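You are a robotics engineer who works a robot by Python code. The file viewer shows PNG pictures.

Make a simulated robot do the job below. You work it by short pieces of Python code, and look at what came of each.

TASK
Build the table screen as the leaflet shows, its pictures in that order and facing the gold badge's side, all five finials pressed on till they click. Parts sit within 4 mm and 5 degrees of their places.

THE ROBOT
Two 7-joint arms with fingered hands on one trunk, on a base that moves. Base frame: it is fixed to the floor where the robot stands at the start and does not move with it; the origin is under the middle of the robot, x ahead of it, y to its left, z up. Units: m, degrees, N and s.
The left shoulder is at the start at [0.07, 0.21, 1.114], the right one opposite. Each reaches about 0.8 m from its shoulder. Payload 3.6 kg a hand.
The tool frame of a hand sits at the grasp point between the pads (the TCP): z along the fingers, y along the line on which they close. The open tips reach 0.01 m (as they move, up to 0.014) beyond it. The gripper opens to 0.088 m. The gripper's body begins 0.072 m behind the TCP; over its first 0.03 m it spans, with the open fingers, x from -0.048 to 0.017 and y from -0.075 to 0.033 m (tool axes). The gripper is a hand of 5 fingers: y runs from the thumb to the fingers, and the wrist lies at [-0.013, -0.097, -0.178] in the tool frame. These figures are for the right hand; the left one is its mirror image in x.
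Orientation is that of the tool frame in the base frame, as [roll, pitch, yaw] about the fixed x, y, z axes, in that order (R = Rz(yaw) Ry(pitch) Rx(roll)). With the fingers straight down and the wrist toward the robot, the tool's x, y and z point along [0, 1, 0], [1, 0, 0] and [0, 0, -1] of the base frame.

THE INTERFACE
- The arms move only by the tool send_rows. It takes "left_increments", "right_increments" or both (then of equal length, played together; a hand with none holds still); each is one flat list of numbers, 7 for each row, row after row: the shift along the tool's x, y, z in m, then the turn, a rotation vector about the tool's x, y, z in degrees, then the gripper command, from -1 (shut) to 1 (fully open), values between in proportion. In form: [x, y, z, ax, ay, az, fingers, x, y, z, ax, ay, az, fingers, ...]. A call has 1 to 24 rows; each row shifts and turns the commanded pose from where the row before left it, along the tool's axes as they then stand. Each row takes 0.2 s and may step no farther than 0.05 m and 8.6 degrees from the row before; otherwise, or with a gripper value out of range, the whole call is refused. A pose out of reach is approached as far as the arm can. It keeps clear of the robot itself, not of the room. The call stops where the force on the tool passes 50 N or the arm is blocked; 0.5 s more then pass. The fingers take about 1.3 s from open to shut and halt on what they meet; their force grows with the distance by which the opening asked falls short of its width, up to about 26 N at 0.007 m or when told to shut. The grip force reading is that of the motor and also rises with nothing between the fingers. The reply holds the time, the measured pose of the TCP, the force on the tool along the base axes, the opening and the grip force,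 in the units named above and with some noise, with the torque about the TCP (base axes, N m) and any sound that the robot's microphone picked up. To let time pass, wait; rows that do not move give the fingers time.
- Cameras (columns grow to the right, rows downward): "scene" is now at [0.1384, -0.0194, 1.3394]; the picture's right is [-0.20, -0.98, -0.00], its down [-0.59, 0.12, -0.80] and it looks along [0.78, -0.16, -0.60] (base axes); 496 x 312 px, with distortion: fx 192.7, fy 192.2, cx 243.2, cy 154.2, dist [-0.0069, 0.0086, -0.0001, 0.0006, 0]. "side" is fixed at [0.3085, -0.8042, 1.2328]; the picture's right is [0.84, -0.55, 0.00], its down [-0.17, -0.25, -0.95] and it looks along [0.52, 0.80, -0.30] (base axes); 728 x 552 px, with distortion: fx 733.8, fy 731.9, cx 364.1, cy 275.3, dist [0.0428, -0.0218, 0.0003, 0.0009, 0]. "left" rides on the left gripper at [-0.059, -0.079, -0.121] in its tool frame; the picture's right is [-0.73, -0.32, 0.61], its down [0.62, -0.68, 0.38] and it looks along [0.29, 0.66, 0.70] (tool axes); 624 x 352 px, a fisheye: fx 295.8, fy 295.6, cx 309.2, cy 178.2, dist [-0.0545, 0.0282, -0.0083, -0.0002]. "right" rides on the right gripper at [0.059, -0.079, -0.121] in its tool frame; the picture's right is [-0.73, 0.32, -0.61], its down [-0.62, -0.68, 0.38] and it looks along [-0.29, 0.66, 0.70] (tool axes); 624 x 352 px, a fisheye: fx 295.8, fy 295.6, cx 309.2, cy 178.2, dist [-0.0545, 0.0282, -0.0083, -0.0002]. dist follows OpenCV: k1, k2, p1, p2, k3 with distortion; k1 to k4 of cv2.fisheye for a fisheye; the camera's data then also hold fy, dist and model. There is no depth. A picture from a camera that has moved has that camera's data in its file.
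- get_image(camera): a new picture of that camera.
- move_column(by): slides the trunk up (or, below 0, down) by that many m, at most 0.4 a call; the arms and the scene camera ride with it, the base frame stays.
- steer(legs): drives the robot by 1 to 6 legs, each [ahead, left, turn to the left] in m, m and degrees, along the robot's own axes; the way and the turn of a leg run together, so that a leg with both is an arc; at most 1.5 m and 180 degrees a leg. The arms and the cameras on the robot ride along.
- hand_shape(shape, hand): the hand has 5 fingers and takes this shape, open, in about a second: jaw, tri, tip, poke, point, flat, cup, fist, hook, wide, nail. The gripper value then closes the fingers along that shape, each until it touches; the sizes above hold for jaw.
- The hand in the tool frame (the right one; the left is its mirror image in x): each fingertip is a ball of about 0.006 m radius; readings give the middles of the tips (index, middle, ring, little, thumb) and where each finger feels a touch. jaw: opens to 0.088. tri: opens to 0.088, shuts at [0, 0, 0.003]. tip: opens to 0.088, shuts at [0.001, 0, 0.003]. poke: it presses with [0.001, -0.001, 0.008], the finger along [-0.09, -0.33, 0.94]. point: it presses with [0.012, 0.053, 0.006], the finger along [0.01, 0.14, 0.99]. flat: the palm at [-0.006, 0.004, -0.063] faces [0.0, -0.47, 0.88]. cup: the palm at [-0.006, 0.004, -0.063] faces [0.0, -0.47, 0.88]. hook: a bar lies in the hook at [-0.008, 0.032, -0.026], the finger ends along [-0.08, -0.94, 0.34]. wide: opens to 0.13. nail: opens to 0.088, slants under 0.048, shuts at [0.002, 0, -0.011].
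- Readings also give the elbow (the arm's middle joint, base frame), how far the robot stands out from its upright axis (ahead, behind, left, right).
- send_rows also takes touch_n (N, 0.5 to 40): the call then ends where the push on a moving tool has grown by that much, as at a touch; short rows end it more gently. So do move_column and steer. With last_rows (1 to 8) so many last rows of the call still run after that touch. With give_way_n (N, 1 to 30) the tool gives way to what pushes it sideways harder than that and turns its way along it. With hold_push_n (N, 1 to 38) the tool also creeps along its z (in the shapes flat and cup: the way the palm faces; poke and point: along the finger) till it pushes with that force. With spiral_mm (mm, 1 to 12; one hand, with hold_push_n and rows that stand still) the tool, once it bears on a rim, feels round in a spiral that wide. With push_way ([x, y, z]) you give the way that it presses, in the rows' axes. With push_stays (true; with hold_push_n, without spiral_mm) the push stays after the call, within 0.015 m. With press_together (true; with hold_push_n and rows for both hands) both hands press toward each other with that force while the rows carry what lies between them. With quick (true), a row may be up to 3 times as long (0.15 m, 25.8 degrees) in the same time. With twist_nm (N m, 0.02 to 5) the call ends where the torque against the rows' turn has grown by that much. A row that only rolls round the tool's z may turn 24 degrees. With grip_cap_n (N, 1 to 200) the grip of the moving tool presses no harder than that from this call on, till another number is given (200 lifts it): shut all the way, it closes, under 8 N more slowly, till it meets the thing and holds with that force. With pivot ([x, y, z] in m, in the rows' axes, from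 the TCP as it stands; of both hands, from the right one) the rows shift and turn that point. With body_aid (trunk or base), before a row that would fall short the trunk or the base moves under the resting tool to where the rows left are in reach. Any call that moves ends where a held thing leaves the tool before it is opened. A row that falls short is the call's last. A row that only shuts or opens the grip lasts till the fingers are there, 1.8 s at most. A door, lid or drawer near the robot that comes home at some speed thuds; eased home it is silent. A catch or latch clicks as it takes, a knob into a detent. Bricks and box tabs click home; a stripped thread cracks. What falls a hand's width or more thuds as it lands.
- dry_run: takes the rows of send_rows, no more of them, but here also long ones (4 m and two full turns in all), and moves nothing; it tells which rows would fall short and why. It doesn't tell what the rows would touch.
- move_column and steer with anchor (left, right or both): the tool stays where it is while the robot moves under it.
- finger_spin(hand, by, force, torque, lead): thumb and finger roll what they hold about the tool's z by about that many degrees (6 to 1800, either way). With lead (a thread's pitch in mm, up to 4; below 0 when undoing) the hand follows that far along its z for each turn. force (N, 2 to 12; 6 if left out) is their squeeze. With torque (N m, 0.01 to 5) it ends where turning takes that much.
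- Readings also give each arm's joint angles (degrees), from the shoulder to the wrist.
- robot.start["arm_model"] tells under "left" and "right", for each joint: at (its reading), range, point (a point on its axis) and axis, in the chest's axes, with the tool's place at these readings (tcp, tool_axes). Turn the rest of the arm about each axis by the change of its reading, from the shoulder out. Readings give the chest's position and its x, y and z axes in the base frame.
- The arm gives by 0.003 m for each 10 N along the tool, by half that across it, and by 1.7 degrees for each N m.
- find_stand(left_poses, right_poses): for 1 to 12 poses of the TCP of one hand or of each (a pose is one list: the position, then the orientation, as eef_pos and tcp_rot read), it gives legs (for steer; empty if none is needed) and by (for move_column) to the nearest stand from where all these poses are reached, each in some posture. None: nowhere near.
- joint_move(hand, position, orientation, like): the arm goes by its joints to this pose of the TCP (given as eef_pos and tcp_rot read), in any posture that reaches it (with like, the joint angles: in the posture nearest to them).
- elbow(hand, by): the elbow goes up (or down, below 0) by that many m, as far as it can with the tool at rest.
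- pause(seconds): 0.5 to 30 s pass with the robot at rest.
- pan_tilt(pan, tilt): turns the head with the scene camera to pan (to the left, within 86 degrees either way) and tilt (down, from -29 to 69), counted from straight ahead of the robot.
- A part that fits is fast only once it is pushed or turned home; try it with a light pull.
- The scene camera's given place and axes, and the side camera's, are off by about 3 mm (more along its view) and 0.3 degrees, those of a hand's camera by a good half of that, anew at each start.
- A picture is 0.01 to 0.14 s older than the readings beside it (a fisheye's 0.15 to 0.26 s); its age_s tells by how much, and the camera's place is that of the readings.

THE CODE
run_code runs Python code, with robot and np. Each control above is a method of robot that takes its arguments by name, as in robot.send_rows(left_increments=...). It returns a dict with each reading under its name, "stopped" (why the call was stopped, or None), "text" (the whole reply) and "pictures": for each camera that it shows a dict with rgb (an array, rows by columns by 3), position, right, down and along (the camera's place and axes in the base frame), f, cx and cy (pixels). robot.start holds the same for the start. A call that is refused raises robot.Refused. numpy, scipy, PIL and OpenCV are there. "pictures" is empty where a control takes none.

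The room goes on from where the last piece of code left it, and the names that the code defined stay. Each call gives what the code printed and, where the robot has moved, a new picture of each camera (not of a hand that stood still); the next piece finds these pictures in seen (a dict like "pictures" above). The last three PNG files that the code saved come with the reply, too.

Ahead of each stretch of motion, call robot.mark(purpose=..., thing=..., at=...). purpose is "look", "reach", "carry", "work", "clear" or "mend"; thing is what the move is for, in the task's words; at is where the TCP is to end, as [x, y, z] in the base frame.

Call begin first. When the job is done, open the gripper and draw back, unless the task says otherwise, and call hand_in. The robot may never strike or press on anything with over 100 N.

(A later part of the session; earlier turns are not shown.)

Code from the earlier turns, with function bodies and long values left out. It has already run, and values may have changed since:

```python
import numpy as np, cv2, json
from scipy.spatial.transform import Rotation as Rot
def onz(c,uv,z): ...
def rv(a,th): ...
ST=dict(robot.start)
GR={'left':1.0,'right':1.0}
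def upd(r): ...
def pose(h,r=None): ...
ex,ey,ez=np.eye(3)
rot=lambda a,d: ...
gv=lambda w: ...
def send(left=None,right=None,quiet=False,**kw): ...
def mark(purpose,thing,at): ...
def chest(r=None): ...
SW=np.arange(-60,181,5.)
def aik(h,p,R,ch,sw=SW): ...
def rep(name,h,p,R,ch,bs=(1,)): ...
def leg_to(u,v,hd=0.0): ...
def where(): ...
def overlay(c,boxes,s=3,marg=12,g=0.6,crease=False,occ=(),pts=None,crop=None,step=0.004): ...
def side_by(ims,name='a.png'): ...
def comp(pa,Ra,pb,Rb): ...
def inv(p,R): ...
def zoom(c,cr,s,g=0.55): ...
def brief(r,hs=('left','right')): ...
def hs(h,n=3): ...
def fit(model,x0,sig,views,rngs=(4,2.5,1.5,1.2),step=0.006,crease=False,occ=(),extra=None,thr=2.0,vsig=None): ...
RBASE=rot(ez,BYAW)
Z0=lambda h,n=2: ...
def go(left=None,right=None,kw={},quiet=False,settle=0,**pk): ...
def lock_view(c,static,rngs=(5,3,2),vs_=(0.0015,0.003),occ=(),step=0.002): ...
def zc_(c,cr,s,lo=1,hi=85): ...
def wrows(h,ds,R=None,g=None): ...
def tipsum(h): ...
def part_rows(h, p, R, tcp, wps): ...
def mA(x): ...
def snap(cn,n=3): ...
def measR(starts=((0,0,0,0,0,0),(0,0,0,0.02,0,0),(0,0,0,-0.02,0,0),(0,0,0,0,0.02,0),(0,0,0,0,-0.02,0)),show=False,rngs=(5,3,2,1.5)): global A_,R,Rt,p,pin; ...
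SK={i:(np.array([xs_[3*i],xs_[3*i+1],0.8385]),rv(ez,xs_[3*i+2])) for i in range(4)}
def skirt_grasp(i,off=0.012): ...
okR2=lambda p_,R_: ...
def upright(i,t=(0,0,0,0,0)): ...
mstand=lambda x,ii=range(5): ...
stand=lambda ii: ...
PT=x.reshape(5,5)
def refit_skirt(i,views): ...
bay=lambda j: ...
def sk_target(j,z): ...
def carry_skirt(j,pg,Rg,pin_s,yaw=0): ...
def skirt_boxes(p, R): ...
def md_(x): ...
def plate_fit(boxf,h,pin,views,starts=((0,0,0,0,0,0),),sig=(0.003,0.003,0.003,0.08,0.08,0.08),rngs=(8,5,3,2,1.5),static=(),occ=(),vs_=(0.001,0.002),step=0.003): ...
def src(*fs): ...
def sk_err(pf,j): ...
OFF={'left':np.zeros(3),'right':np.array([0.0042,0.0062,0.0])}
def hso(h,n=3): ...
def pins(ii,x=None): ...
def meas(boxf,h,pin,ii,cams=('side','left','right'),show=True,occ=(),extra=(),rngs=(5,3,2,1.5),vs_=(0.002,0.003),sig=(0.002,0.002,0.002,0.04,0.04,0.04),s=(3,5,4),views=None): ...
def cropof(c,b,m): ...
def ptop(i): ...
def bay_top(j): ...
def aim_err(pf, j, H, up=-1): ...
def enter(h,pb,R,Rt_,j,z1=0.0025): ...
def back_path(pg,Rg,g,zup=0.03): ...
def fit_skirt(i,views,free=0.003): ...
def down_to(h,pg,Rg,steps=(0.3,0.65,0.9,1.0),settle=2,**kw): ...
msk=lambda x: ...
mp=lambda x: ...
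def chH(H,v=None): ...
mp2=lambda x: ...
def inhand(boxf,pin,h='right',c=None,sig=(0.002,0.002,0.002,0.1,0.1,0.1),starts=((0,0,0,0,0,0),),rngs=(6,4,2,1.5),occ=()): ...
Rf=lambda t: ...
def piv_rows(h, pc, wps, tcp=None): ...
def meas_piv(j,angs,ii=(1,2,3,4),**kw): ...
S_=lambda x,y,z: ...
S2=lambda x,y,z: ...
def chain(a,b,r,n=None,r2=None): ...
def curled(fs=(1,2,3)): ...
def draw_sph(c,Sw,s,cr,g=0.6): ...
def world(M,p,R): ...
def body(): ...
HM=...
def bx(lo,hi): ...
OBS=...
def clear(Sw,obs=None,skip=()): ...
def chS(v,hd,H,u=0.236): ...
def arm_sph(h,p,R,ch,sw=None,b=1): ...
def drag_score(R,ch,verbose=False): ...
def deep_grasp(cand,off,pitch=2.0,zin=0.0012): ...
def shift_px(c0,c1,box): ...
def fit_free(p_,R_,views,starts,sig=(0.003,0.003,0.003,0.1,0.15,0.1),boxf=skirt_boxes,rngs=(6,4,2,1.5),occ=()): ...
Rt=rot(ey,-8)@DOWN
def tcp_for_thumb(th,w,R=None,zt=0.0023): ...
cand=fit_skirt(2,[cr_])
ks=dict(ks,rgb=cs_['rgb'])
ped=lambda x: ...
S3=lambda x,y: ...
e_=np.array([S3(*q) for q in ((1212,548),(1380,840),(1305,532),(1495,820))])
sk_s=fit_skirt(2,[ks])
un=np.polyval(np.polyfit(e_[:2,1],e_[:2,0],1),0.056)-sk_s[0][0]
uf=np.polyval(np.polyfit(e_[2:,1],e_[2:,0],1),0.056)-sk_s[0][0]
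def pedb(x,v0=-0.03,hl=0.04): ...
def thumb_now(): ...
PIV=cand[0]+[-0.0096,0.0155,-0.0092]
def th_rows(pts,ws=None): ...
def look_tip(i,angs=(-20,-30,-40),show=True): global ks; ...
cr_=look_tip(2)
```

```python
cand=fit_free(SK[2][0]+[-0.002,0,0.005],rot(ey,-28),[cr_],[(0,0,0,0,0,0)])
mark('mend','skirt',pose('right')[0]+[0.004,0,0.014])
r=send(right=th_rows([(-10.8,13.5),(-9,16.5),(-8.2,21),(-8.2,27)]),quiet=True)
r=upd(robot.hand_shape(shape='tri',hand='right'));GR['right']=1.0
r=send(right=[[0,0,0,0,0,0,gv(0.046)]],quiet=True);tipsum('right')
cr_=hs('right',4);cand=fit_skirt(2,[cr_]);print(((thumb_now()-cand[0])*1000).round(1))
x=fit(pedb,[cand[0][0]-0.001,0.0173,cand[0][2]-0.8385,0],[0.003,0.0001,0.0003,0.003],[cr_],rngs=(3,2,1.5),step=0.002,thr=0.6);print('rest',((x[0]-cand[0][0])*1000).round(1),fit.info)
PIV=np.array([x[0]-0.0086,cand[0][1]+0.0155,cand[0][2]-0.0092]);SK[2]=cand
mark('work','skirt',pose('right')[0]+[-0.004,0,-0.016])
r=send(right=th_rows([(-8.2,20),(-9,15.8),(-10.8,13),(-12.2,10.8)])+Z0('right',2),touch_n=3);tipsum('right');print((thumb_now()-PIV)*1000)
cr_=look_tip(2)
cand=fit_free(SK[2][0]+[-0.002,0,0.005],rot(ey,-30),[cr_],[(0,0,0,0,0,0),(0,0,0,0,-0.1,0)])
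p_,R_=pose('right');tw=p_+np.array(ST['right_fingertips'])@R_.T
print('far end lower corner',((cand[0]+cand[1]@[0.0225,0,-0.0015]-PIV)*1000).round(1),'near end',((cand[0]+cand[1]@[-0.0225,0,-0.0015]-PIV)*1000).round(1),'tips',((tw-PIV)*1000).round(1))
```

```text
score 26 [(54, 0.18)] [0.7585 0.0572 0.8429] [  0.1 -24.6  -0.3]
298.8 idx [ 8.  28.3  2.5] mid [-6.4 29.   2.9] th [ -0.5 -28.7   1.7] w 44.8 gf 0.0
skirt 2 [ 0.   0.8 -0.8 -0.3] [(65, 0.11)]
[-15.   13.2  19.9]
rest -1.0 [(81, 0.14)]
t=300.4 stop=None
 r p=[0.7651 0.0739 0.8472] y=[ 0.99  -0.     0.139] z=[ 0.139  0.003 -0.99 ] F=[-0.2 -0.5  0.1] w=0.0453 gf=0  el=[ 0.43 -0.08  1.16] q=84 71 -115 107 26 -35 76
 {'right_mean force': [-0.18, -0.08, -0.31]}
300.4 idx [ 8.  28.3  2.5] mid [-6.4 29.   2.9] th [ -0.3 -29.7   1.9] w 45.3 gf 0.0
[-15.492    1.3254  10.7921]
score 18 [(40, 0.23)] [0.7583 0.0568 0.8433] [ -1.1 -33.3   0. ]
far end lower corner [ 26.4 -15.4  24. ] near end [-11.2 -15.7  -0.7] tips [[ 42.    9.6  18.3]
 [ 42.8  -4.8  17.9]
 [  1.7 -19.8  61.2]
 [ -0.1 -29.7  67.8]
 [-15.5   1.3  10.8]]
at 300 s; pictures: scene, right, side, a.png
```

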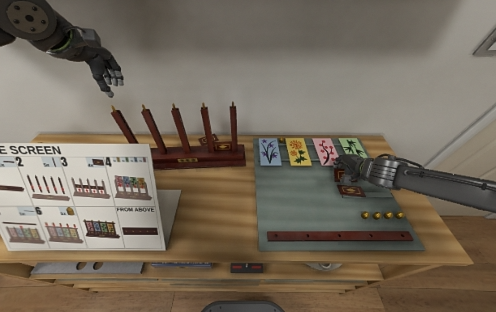

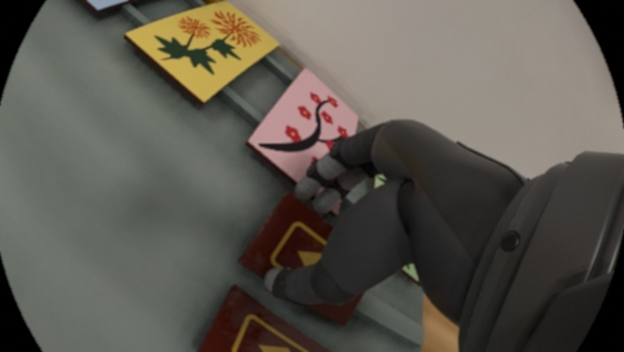

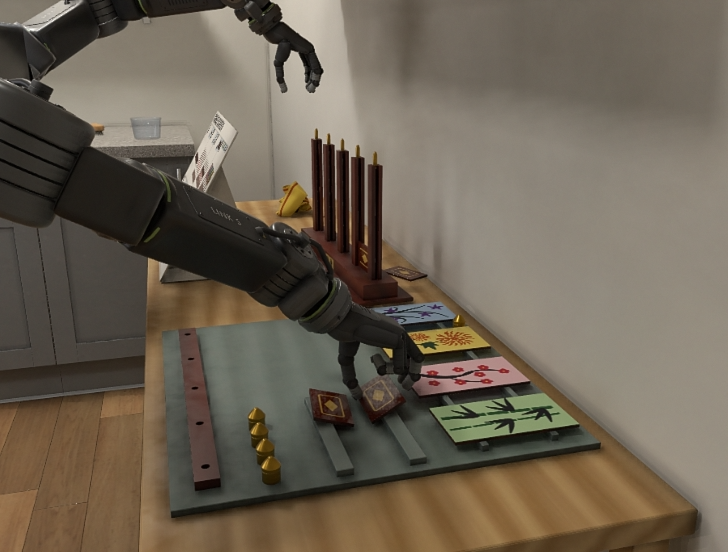

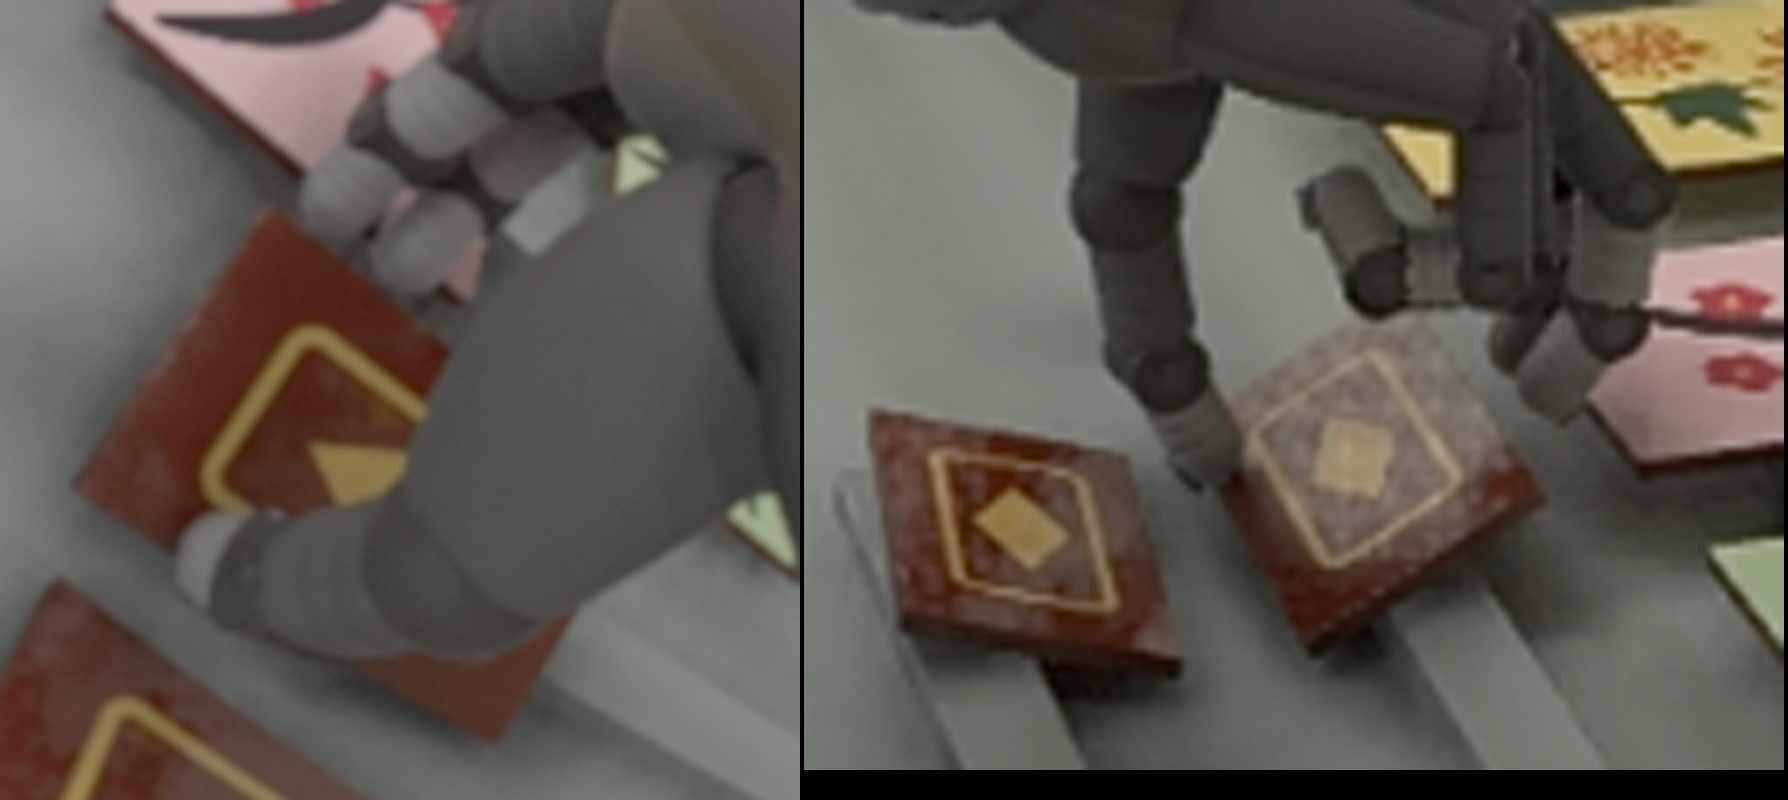

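```python
pts=[(-15,10.8),(-14.5,10.8),(-14.2,11),(-14,11.5),(-14,12.8)];ws=[0.040,0.035,0.030,0.025,0.020]
rows=th_rows(pts,ws);r=send(right=rows+[[0,0,0,0,0,0,rows[-1][6]]]*2,touch_n=4);tipsum('right');print((thumb_now()-PIV)*1000)
cr_=look_tip(2)
```

```text
t=302.4 stop=None
 r p=[0.7554 0.0721 0.8471] y=[ 0.99  -0.     0.139] z=[ 0.139  0.003 -0.99 ] F=[-1.3  0.2  0.5] w=0.0176 gf=5 x---x el=[ 0.42 -0.08  1.15] q=84 73 -115 109 26 -35 76
 {'right_mean force': [-0.14, 0.18, 0.19]}
302.4 idx [ 7.4 10.2  2. ] mid [-7.7  9.6  1.2] th [ 0.6 -9.  -0.1] w 17.6 gf 4.9
[-4.9822  0.4229 15.5566]
at 302 s; pictures: scene, right, side, a.png
```

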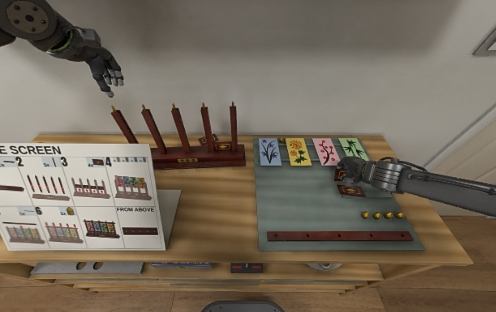

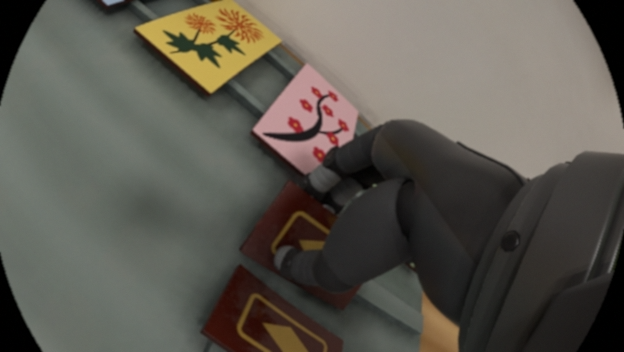

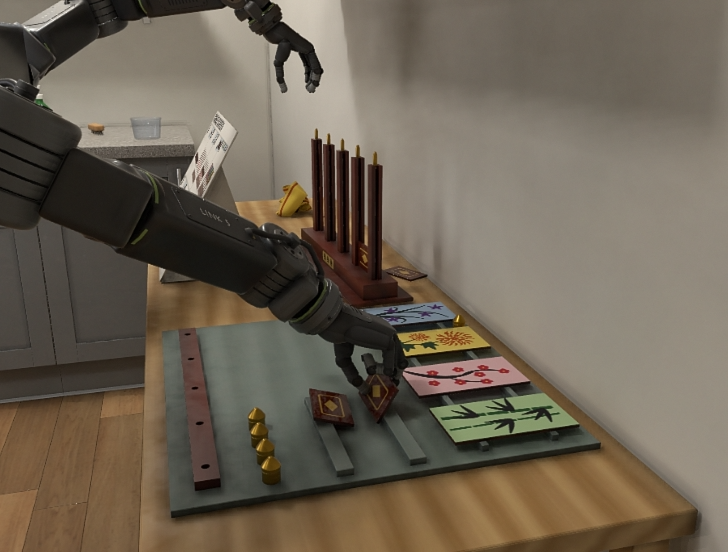

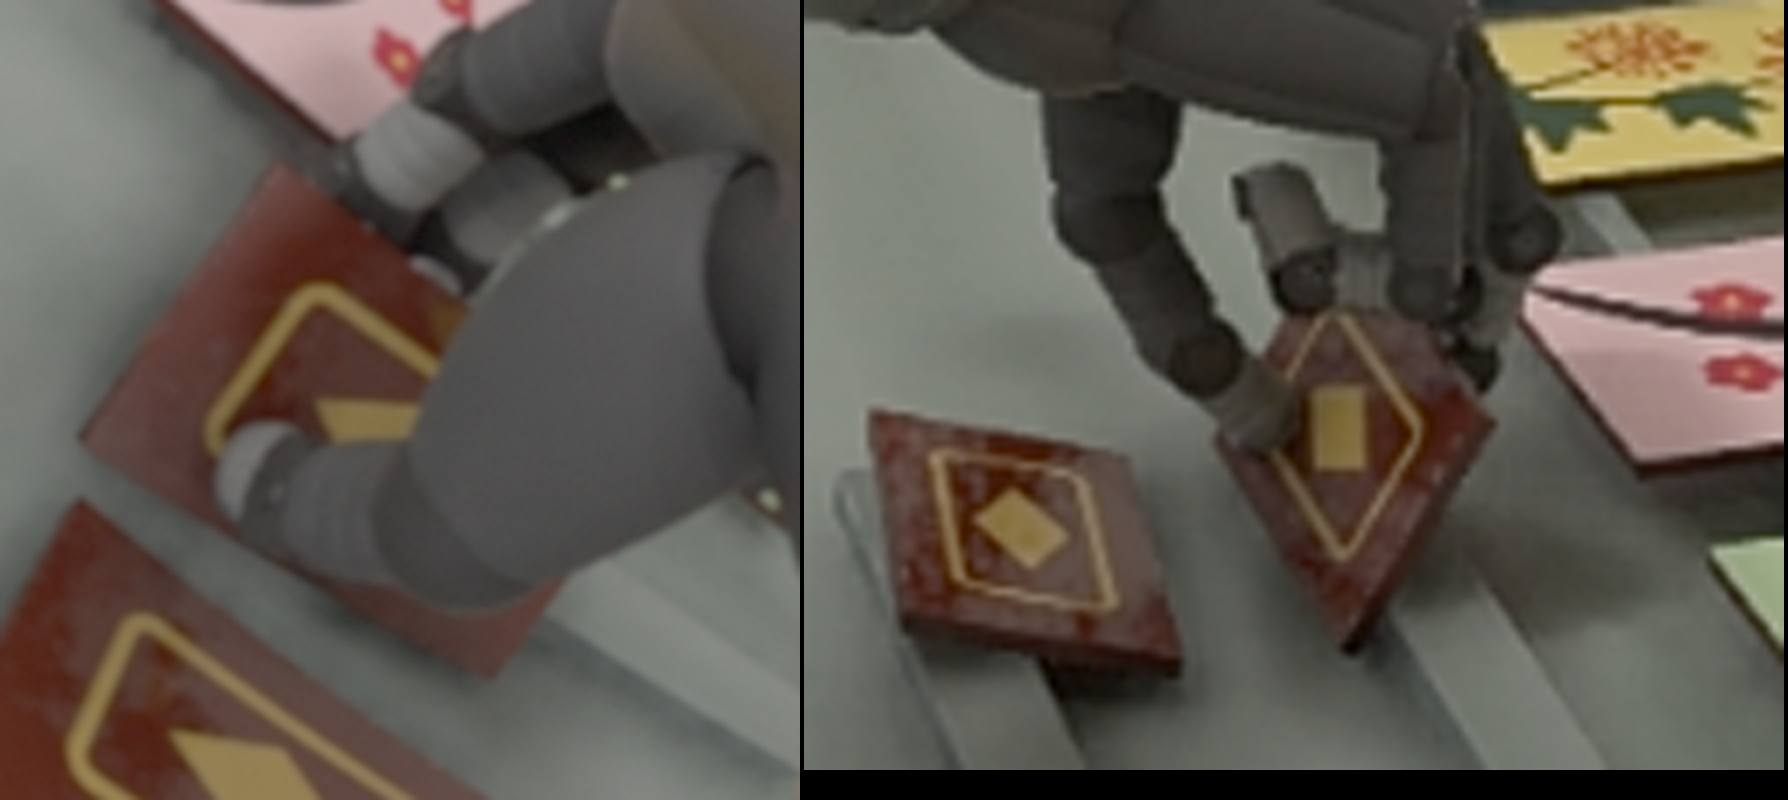

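```python
cand=fit_free(PIV+[0.006,-0.0155,0.019],rot(ey,-57),[cr_,ks],[(0,0,0,0,0,0),(0,0,0,0,-0.1,0),(0.003,0,0,0,0.1,0)])
p_,R_=pose('right');tw=p_+np.array(ST['right_fingertips'])@R_.T
print('far end',((cand[0]+cand[1]@[0.0225,0,0]-PIV)*1000).round(1),'near end',((cand[0]+cand[1]@[-0.0225,0,0]-PIV)*1000).round(1));print('tips in the skirt frame',((tw-cand[0])@cand[1]*1000).round(1),'tips',((tw-PIV)*1000).round(1))
side_by([overlay(fit_free.views[0],skirt_boxes(*cand),s=4,marg=30,pts=tw),overlay(fit_free.views[1],skirt_boxes(*cand),s=8,marg=25,pts=tw)],'a.png')
```

```text
score 66 [(19, 0.56), (98, 0.18)] [0.7573 0.0583 0.8493] [  0.6 -59.1  -0.2]
far end [ 17.4 -14.2  38.2] near end [ -5.8 -13.8  -0.4]
tips in the skirt frame [[  1.9  21.2  -8.9]
 [  2.2   6.1  -7.8]
 [ 31.3  -6.7  36.4]
 [ 34.4 -15.5  40.3]
 [ -8.5  14.4   7.4]] tips [[ 14.3   7.2  16.2]
 [ 13.6  -7.9  16.8]
 [ -9.3 -21.2  64.4]
 [-11.1 -30.1  68.9]
 [ -5.    0.4  15.6]]
at 302 s; pictures: a.png
```

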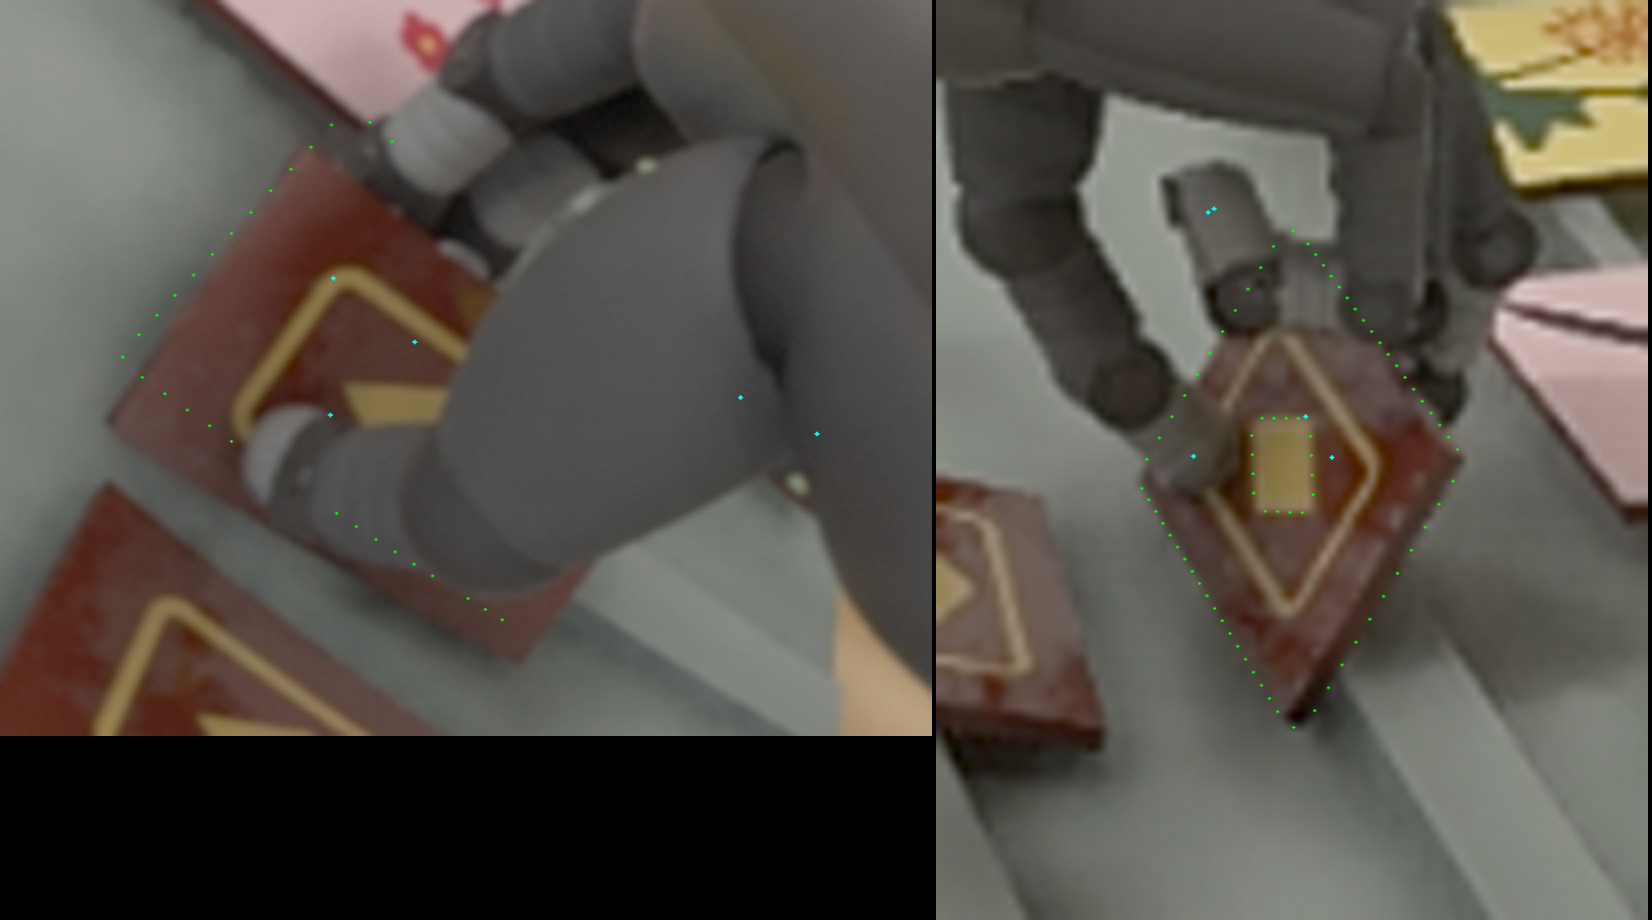

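```python
p0,R0=pose('right');mark('carry','skirt',p0+[0,0,0.03])
r=send(right=wrows('right',[[-0.001,0,0.002],[-0.002,0,0.004],[-0.001,0,0.006],[0,0,0.008],[0,0,0.008]],g=-1)+[[0,0,0,0,0,0,-1]]*4,grip_cap_n=6);tipsum('right')
cr_=look_tip(2)
def pin_face(s=0.003,x=-0.0145,a=0,b=0):
    # skirt pinched on its faces, decorated side to the thumb, its far edge toward the palm
    return np.array([x,0,0.002-s]),rot(ey,b)@rot(ex,a)@np.stack([-ez,ex,-ey],1)
pin_t=pin_face();print(np.linalg.det(pin_t[1]))
pf,pin_s=plate_fit(skirt_boxes,'right',pin_t,[cr_,ks],starts=[(0,0,0,0,a,0) for a in (0,0.15,0.3,-0.15)],sig=(0.003,0.003,0.003,0.15,0.2,0.15),vs_=(0.002,0.002))
print(pin_s[0]*1000,Rot.from_matrix(pin_s[1]@pin_t[1].T).as_rotvec(degrees=True))
fv=plate_fit.views
side_by([overlay(fv[0],skirt_boxes(*pf),s=4,marg=40),overlay(fv[1],skirt_boxes(*pf),s=8,marg=30)],'a.png')
```

```text
t=304.4 stop=None
 r p=[0.7513 0.0714 0.8742] y=[ 0.99  -0.     0.141] z=[ 0.141  0.003 -0.99 ] F=[ 0.6  0.3 -0.4] w=0.0057 gf=6 xx--x el=[ 0.41 -0.09  1.16] q=87 76 -114 113 31 -38 71
 {'right_mean force': [-0.29, -0.05, -0.17]}
304.4 idx [7.  5.8 3.1] mid [-6.7  5.6  2. ] th [ 0.9 -7.5  1.8] w 5.7 gf 5.8
1.0
score 86 [(25, 0.1), (100, 0.18)] in hand moved [-1.6 -0.4  2.3] [5.9 7.2 1.9] sd [0.8 1.5 0.4] [0.2 0.3 0.5]
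[-16.1114  -0.3917   1.2828] [5.8679 7.1971 1.9162]
at 304 s; pictures: scene, right, side, a.png
```

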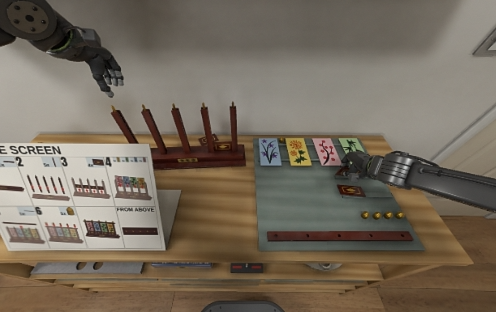

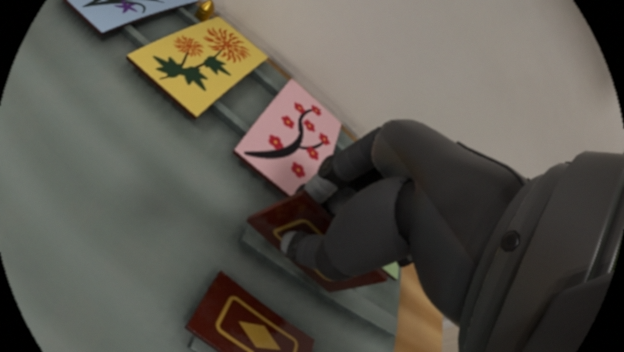

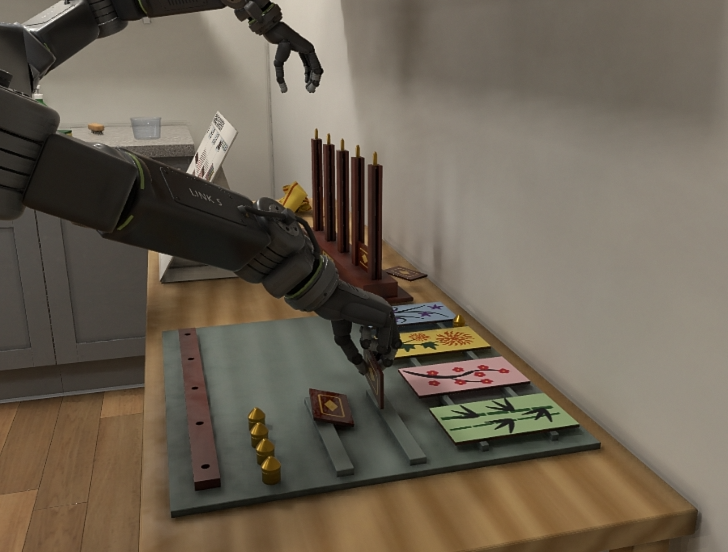

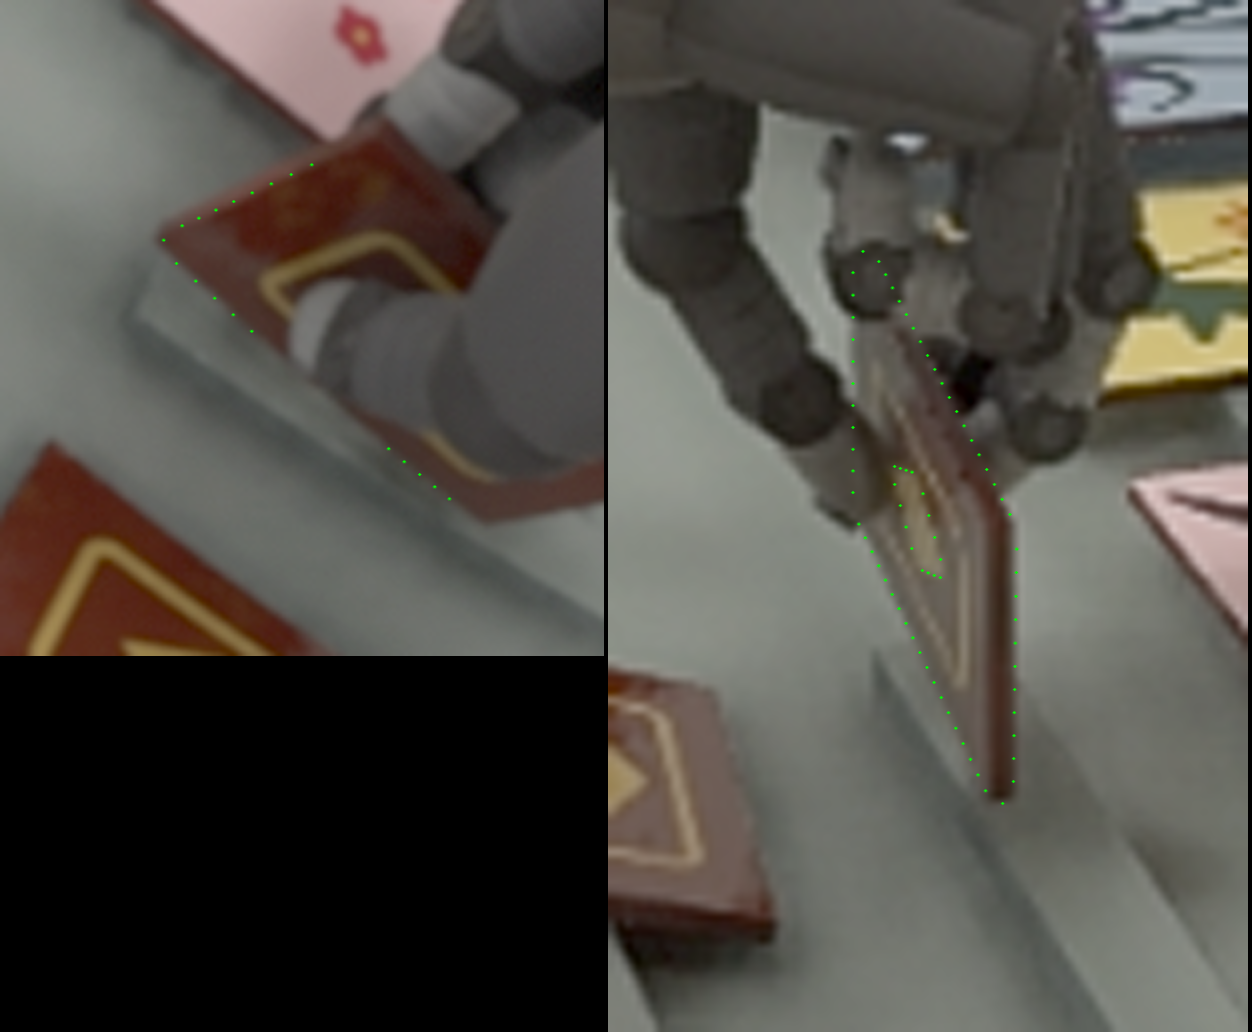

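```python
HM['tri']=np.array(body()+curled((2,3))+[s for x in (6,-7) for s in chain((x,22,-70),(x,33,-38),8)+chain((x,33,-38),(x,24,-14),7)]+chain((2,-33,-55),(0,-22,-16),9,r2=8))/1000
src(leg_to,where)
def up_target(j,zlow,H=0.045): return bay(j)+[0,0,zlow+H/2],RBASE@np.stack([ez,ey,-ex],1)
def tcp_at(j,zlow,pin,H=0.045): return comp(*up_target(j,zlow,H),*inv(*pin))
pin_lv=pin_face(0.0007,-0.016,5.9,0)
for v,Hc in ((0.6,1.18),(0.66,1.18),(0.66,1.25),(0.72,1.18),(0.72,1.25)):
    print('stand',v,Hc);ch=chS(v,0,Hc)
    for nm,(p,R) in [('b0 top',tcp_at(0,0.195,pin_s)),('b0 60',tcp_at(0,0.06,pin_lv)),('b0 30',tcp_at(0,0.03,pin_lv)),('b1 40',tcp_at(1,0.04,pin_lv)),('pick',(np.array([0.69,0.07,0.85]),Rt))]:
        a=arm_sph('right',p,R,ch)
        if a is None:print('  ',nm,'none');continue
        o=aik('right',p,R,ch);ok=SW[o[2][1]>5];cl=[(int(s),round(clear(arm_sph('right',p,R,ch,s)[0],{k:OBS[k] for k in ('leaflet','strut','shelf')})[0]*1000)) for s in (60,80,100,120) if s in ok]
        print('  ',nm,'L %.2f m %.0f sw %d'%(a[2],a[1],a[4]),cl,'hand',round(clear(world(HM['tri'],p,R),{k:OBS[k] for k in ('leaflet','strut','shelf')})[0]*1000))
```

```text
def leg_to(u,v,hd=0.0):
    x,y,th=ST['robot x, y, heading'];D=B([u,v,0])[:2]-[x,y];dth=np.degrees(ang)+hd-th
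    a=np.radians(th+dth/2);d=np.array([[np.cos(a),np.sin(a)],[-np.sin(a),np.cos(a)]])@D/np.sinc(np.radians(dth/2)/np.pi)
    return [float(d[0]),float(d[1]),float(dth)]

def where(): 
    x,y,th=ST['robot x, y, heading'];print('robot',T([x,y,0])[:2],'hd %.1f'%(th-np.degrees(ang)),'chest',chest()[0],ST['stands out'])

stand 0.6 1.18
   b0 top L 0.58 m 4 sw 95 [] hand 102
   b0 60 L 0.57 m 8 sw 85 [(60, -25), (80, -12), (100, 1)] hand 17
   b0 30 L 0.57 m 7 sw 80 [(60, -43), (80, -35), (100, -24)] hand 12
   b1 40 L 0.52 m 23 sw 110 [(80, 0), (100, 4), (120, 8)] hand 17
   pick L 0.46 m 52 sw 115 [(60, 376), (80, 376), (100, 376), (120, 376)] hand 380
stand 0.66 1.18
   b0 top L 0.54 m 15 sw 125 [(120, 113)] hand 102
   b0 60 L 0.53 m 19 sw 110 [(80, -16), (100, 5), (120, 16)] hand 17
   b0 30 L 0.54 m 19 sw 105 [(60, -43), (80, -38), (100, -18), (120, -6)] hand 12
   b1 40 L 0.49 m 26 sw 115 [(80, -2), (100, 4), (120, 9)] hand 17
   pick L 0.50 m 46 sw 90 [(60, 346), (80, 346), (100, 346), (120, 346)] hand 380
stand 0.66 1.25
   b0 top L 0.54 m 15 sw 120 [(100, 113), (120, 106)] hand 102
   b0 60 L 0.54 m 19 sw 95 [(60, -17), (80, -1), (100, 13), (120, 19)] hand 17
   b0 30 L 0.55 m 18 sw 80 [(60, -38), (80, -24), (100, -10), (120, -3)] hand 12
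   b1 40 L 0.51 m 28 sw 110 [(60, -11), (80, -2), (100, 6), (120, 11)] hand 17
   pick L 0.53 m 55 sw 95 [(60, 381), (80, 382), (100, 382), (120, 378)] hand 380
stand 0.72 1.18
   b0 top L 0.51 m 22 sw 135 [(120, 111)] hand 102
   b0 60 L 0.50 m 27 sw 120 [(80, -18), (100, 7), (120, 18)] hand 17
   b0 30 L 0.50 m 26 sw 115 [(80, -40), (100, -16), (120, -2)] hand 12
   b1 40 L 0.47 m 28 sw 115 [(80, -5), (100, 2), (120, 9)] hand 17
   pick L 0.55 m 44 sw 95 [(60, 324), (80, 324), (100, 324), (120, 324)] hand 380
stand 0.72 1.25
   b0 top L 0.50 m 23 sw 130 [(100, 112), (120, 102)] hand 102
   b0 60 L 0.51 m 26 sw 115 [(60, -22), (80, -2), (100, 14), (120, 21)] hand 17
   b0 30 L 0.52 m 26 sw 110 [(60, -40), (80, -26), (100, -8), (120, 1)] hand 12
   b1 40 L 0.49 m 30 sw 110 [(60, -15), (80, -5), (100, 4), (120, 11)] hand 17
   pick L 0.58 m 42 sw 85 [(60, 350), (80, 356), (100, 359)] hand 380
at 304 s; pictures: none, as the robot has not moved
```

```python
p0,R0=pose('right');pr,Rr=tcp_at(0,0.19+0.040,pin_s);mark('carry','skirt',pr)
r=go(right=[(p0+[0,0.01,0.05],R0,None,0.7),(np.array([0.76,0.17,1.03]),Rr)],quiet=True)
r=upd(robot.steer(legs=[leg_to(0.234,0.69,0)]));brief(r);where()
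wp=[(np.array([0.79,0.56,1.125]),Rr),(pr+[-0.015,-0.05,0.018],Rr),(pr+[0,0,0.0],Rr,None,0.5)]
for w in wp: rep('w','right',w[0],w[1],chest())
csn=snap('scene',3);cl_=hso('left');cs_=snap('side',3)
st=mstand(PT.ravel())
k=lock_view(cl_,st,rngs=(10,6,3,2),vs_=(0.005,0.005),occ=pins(range(5)));print(fit.info,(k['position']-cl_['raw'])*1000)
side_by([overlay(k,st,s=3,marg=20)],'a.png')
```

```text
t=308.6 stop=None
 l p=[0.7967 1.0019 1.1508] y=[0.998 0.056 0.002] z=[ 0.002  0.    -1.   ] F=[-0.4 -0.1  0.4] w=0.0381 gf=0  el=[0.44 1.15 1.29] q=132 59 -119 99 88 -67 42
 r p=[0.7586 0.4515 1.0319] y=[0.992 0.085 0.095] z=[ 0.105 -0.121 -0.987] F=[ 0.8  0.8 -0.1] w=0.0053 gf=6 xx--x el=[0.47 0.22 1.22] q=109 63 -108 122 56 -67 61
robot [0.2312 0.6867] hd 0.1 chest [0.2366 0.6936 1.1787] [0.618, 0.267, 0.535, 0.54]
w L0.39 |- sw 100..140 b120 m19 q133 36 -123 109 77 -61 69
w L0.49 |- sw 105..160 b135 m22 q128 5 -123 81 89 -59 70
w L0.53 |- sw 105..165 b135 m18 q122 -5 -122 69 90 -60 68
[(982, 0.22)] [ 2.7529 -1.4003 -2.3718]
at 309 s; pictures: scene, right, left, side, a.png
```

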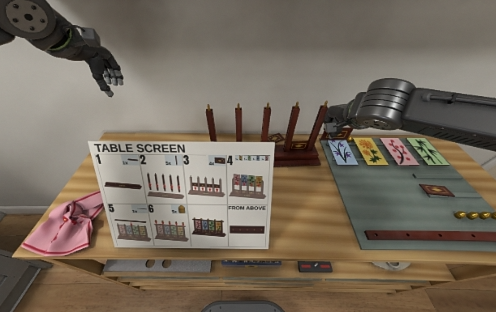

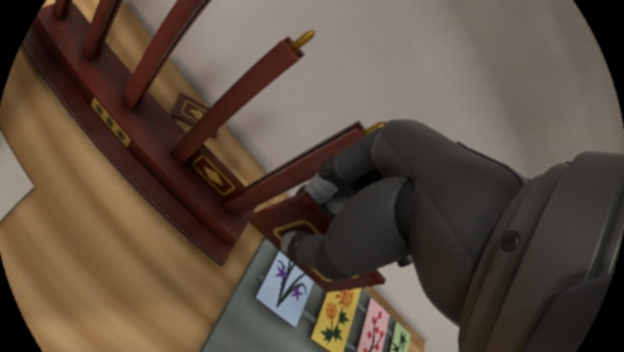

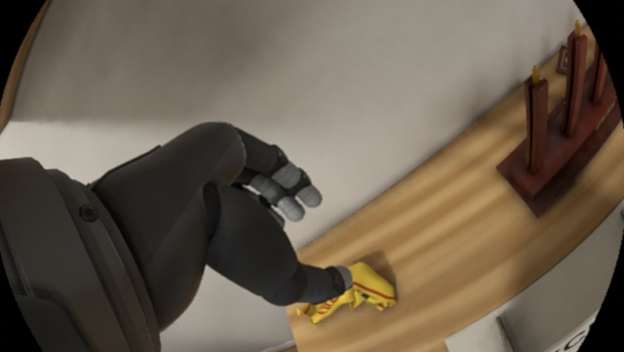

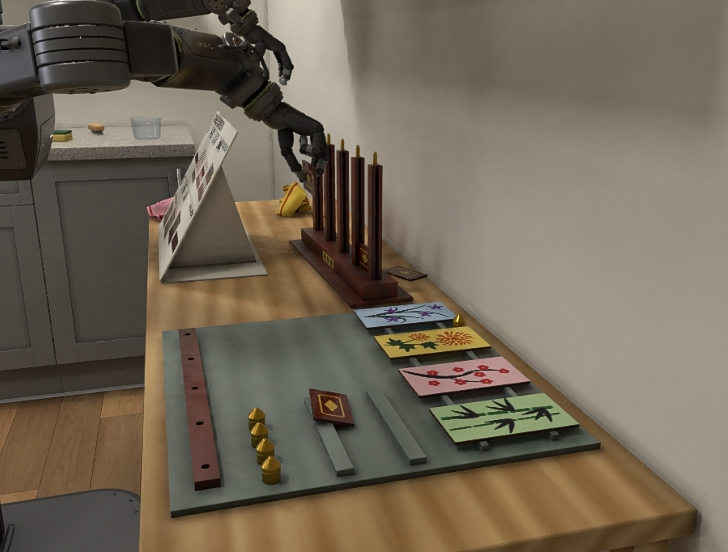

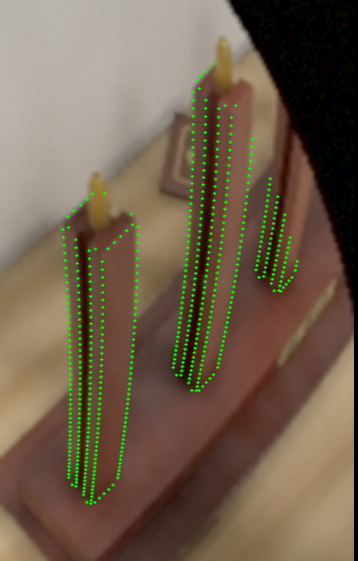

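```python
OFF['left']=k['position']-cl_['raw'];OFF['right']=np.array([0.003,0.0,0.0])
r=go(right=[(w[0]-OFF['right'],*w[1:]) for w in wp],settle=2);tipsum('right')
def pin_report(pn):
    print('   in hand',(pn[0]*1000).round(1),Rot.from_matrix(pn[1]@pin_face()[1].T).as_rotvec(degrees=True).round(1))
pf,pin_s=meas(skirt_boxes,'right',pin_s,[0,1,2,3],rngs=(9,6,3,2,1.5),vs_=(0.004,0.004),sig=(0.002,0.002,0.002,0.08,0.1,0.06));pin_report(pin_s);pb,Rt_=aim_err(pf,0,0.045,1)
```

```text
t=312.2 stop=None
 r p=[0.8513 0.7664 1.1062] y=[0.99  0.095 0.104] z=[ 0.115 -0.121 -0.986] F=[ 0.4 -0.7 -0.5] w=0.0039 gf=6 xx--x el=[0.58 0.51 1.31] q=116 -1 -111 71 79 -68 69
 {'right_mean force': [0.13, 0.12, 0.14]}
312.2 idx [8.5 6.2 3.3] mid [-8.2  5.2  2.6] th [ 0.9 -7.5  1.8] w 3.9 gf 5.9
score 1971 [(780, 0.18), (1398, 0.16), (659, 0.22)] in hand moved [ 1.9 -0.   0.4] [ 2.4 -0.1  0.9] sd [0.2 0.2 0.2] [0.2 0.5 0.3]
  off right [ 2.4  2.7 -0.7]
  off left [ 3.2 -0.  -1.8]
   in hand [-14.2  -0.4   1.6] [8.2 7.1 3. ]
lower edge err mm [-0.2  1.9 37.6] deg [-0.3  2.2 -1.1]
at 312 s; pictures: scene, right, side, a.png
```

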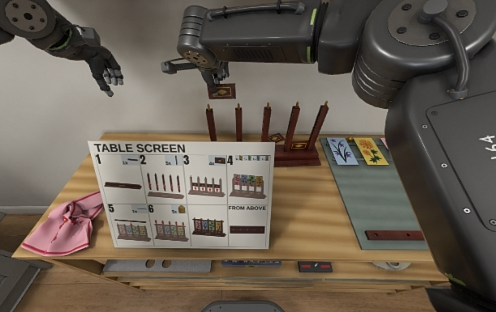

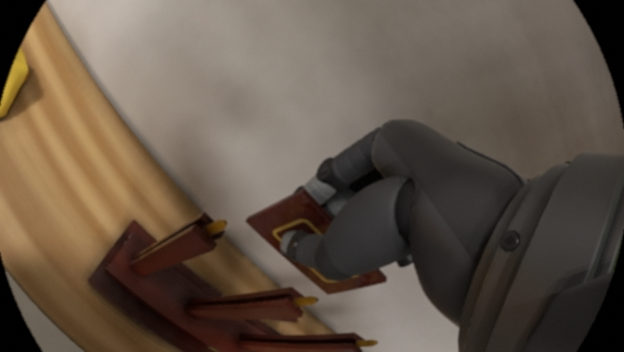

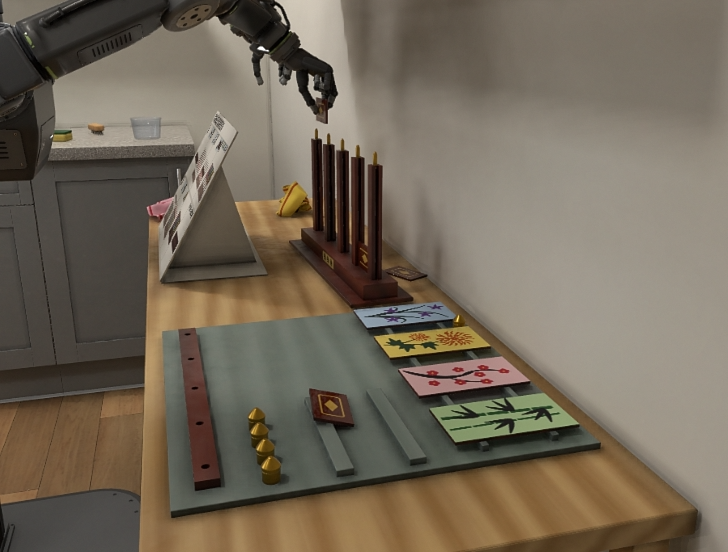

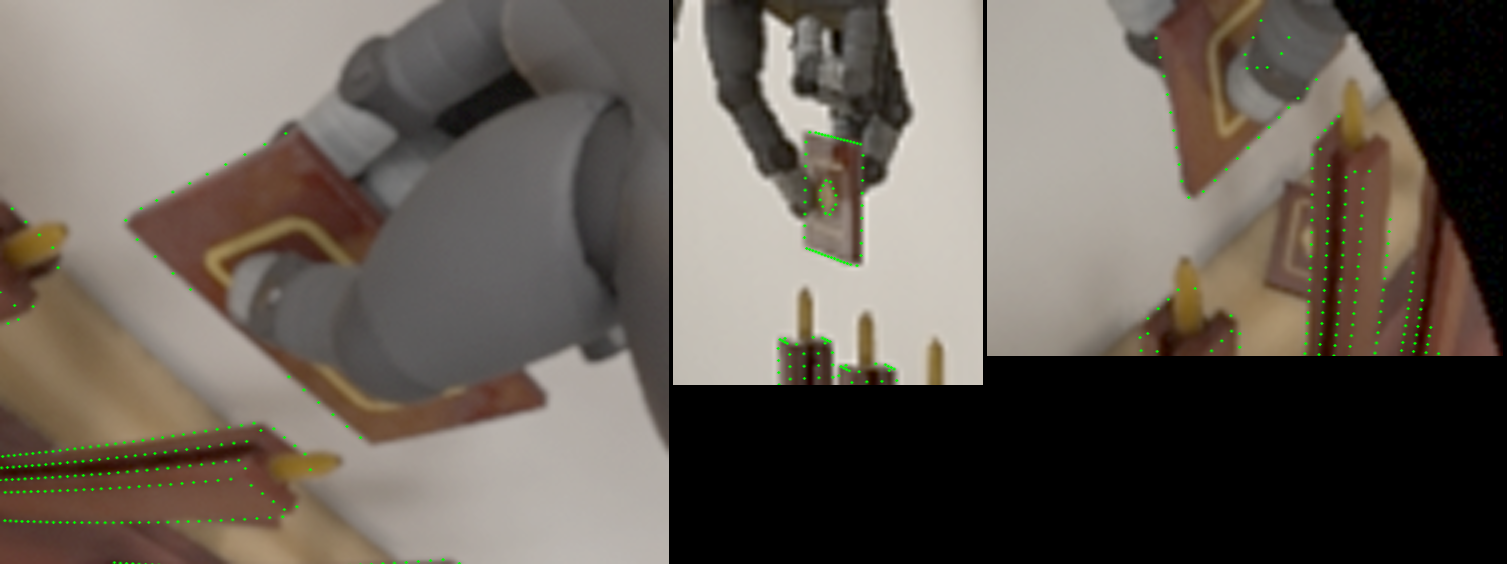

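```python
def to_mouth(h,pf,j,H,z,Rt_,n=3,up=1):
    pb=pf[0]-up*pf[1][:,0]*H/2;tg=bay_top(j);dz=(pb-tg)[2]
    w=[(tg+[0,0,z+(dz-z)*0.6],Rt_,1),(tg+[0,0,z+(dz-z)*0.15],Rt_,1),(tg+[0,0,z],Rt_,1)] if n==3 else [(tg+[0,0,z],Rt_,n)]
    return part_rows(h,pb,pf[1],pose(h),w)
Rt2=RBASE@rot(ey,1.5)@RBASE.T@Rt_
r=send(right=to_mouth('right',pf,0,0.045,0.004,Rt2)+Z0('right',2),quiet=True)
pf,pin_s=meas(skirt_boxes,'right',pin_s,[0,1,2,3]);pin_report(pin_s);pb,Rt_=aim_err(pf,0,0.045,1);e=RBASE.T@(pb-bay_top(0))
```

```text
score 1931 [(784, 0.22), (1386, 0.15), (655, 0.23)] in hand moved [-0.1  0.5  1.4] [-1.8  1.5 -0.6] sd [0.2 0.2 0.2] [0.3 0.3 0.4]
  off right [ 2.5  3.5 -0.9]
  off left [ 3.5  0.1 -2.2]
   in hand [-14.4   0.1   3.1] [6.5 8.6 2.2]
lower edge err mm [-0.1  0.7  4.5] deg [1.6 0.1 1. ]
at 313 s; pictures: scene, right, side, a.png
```

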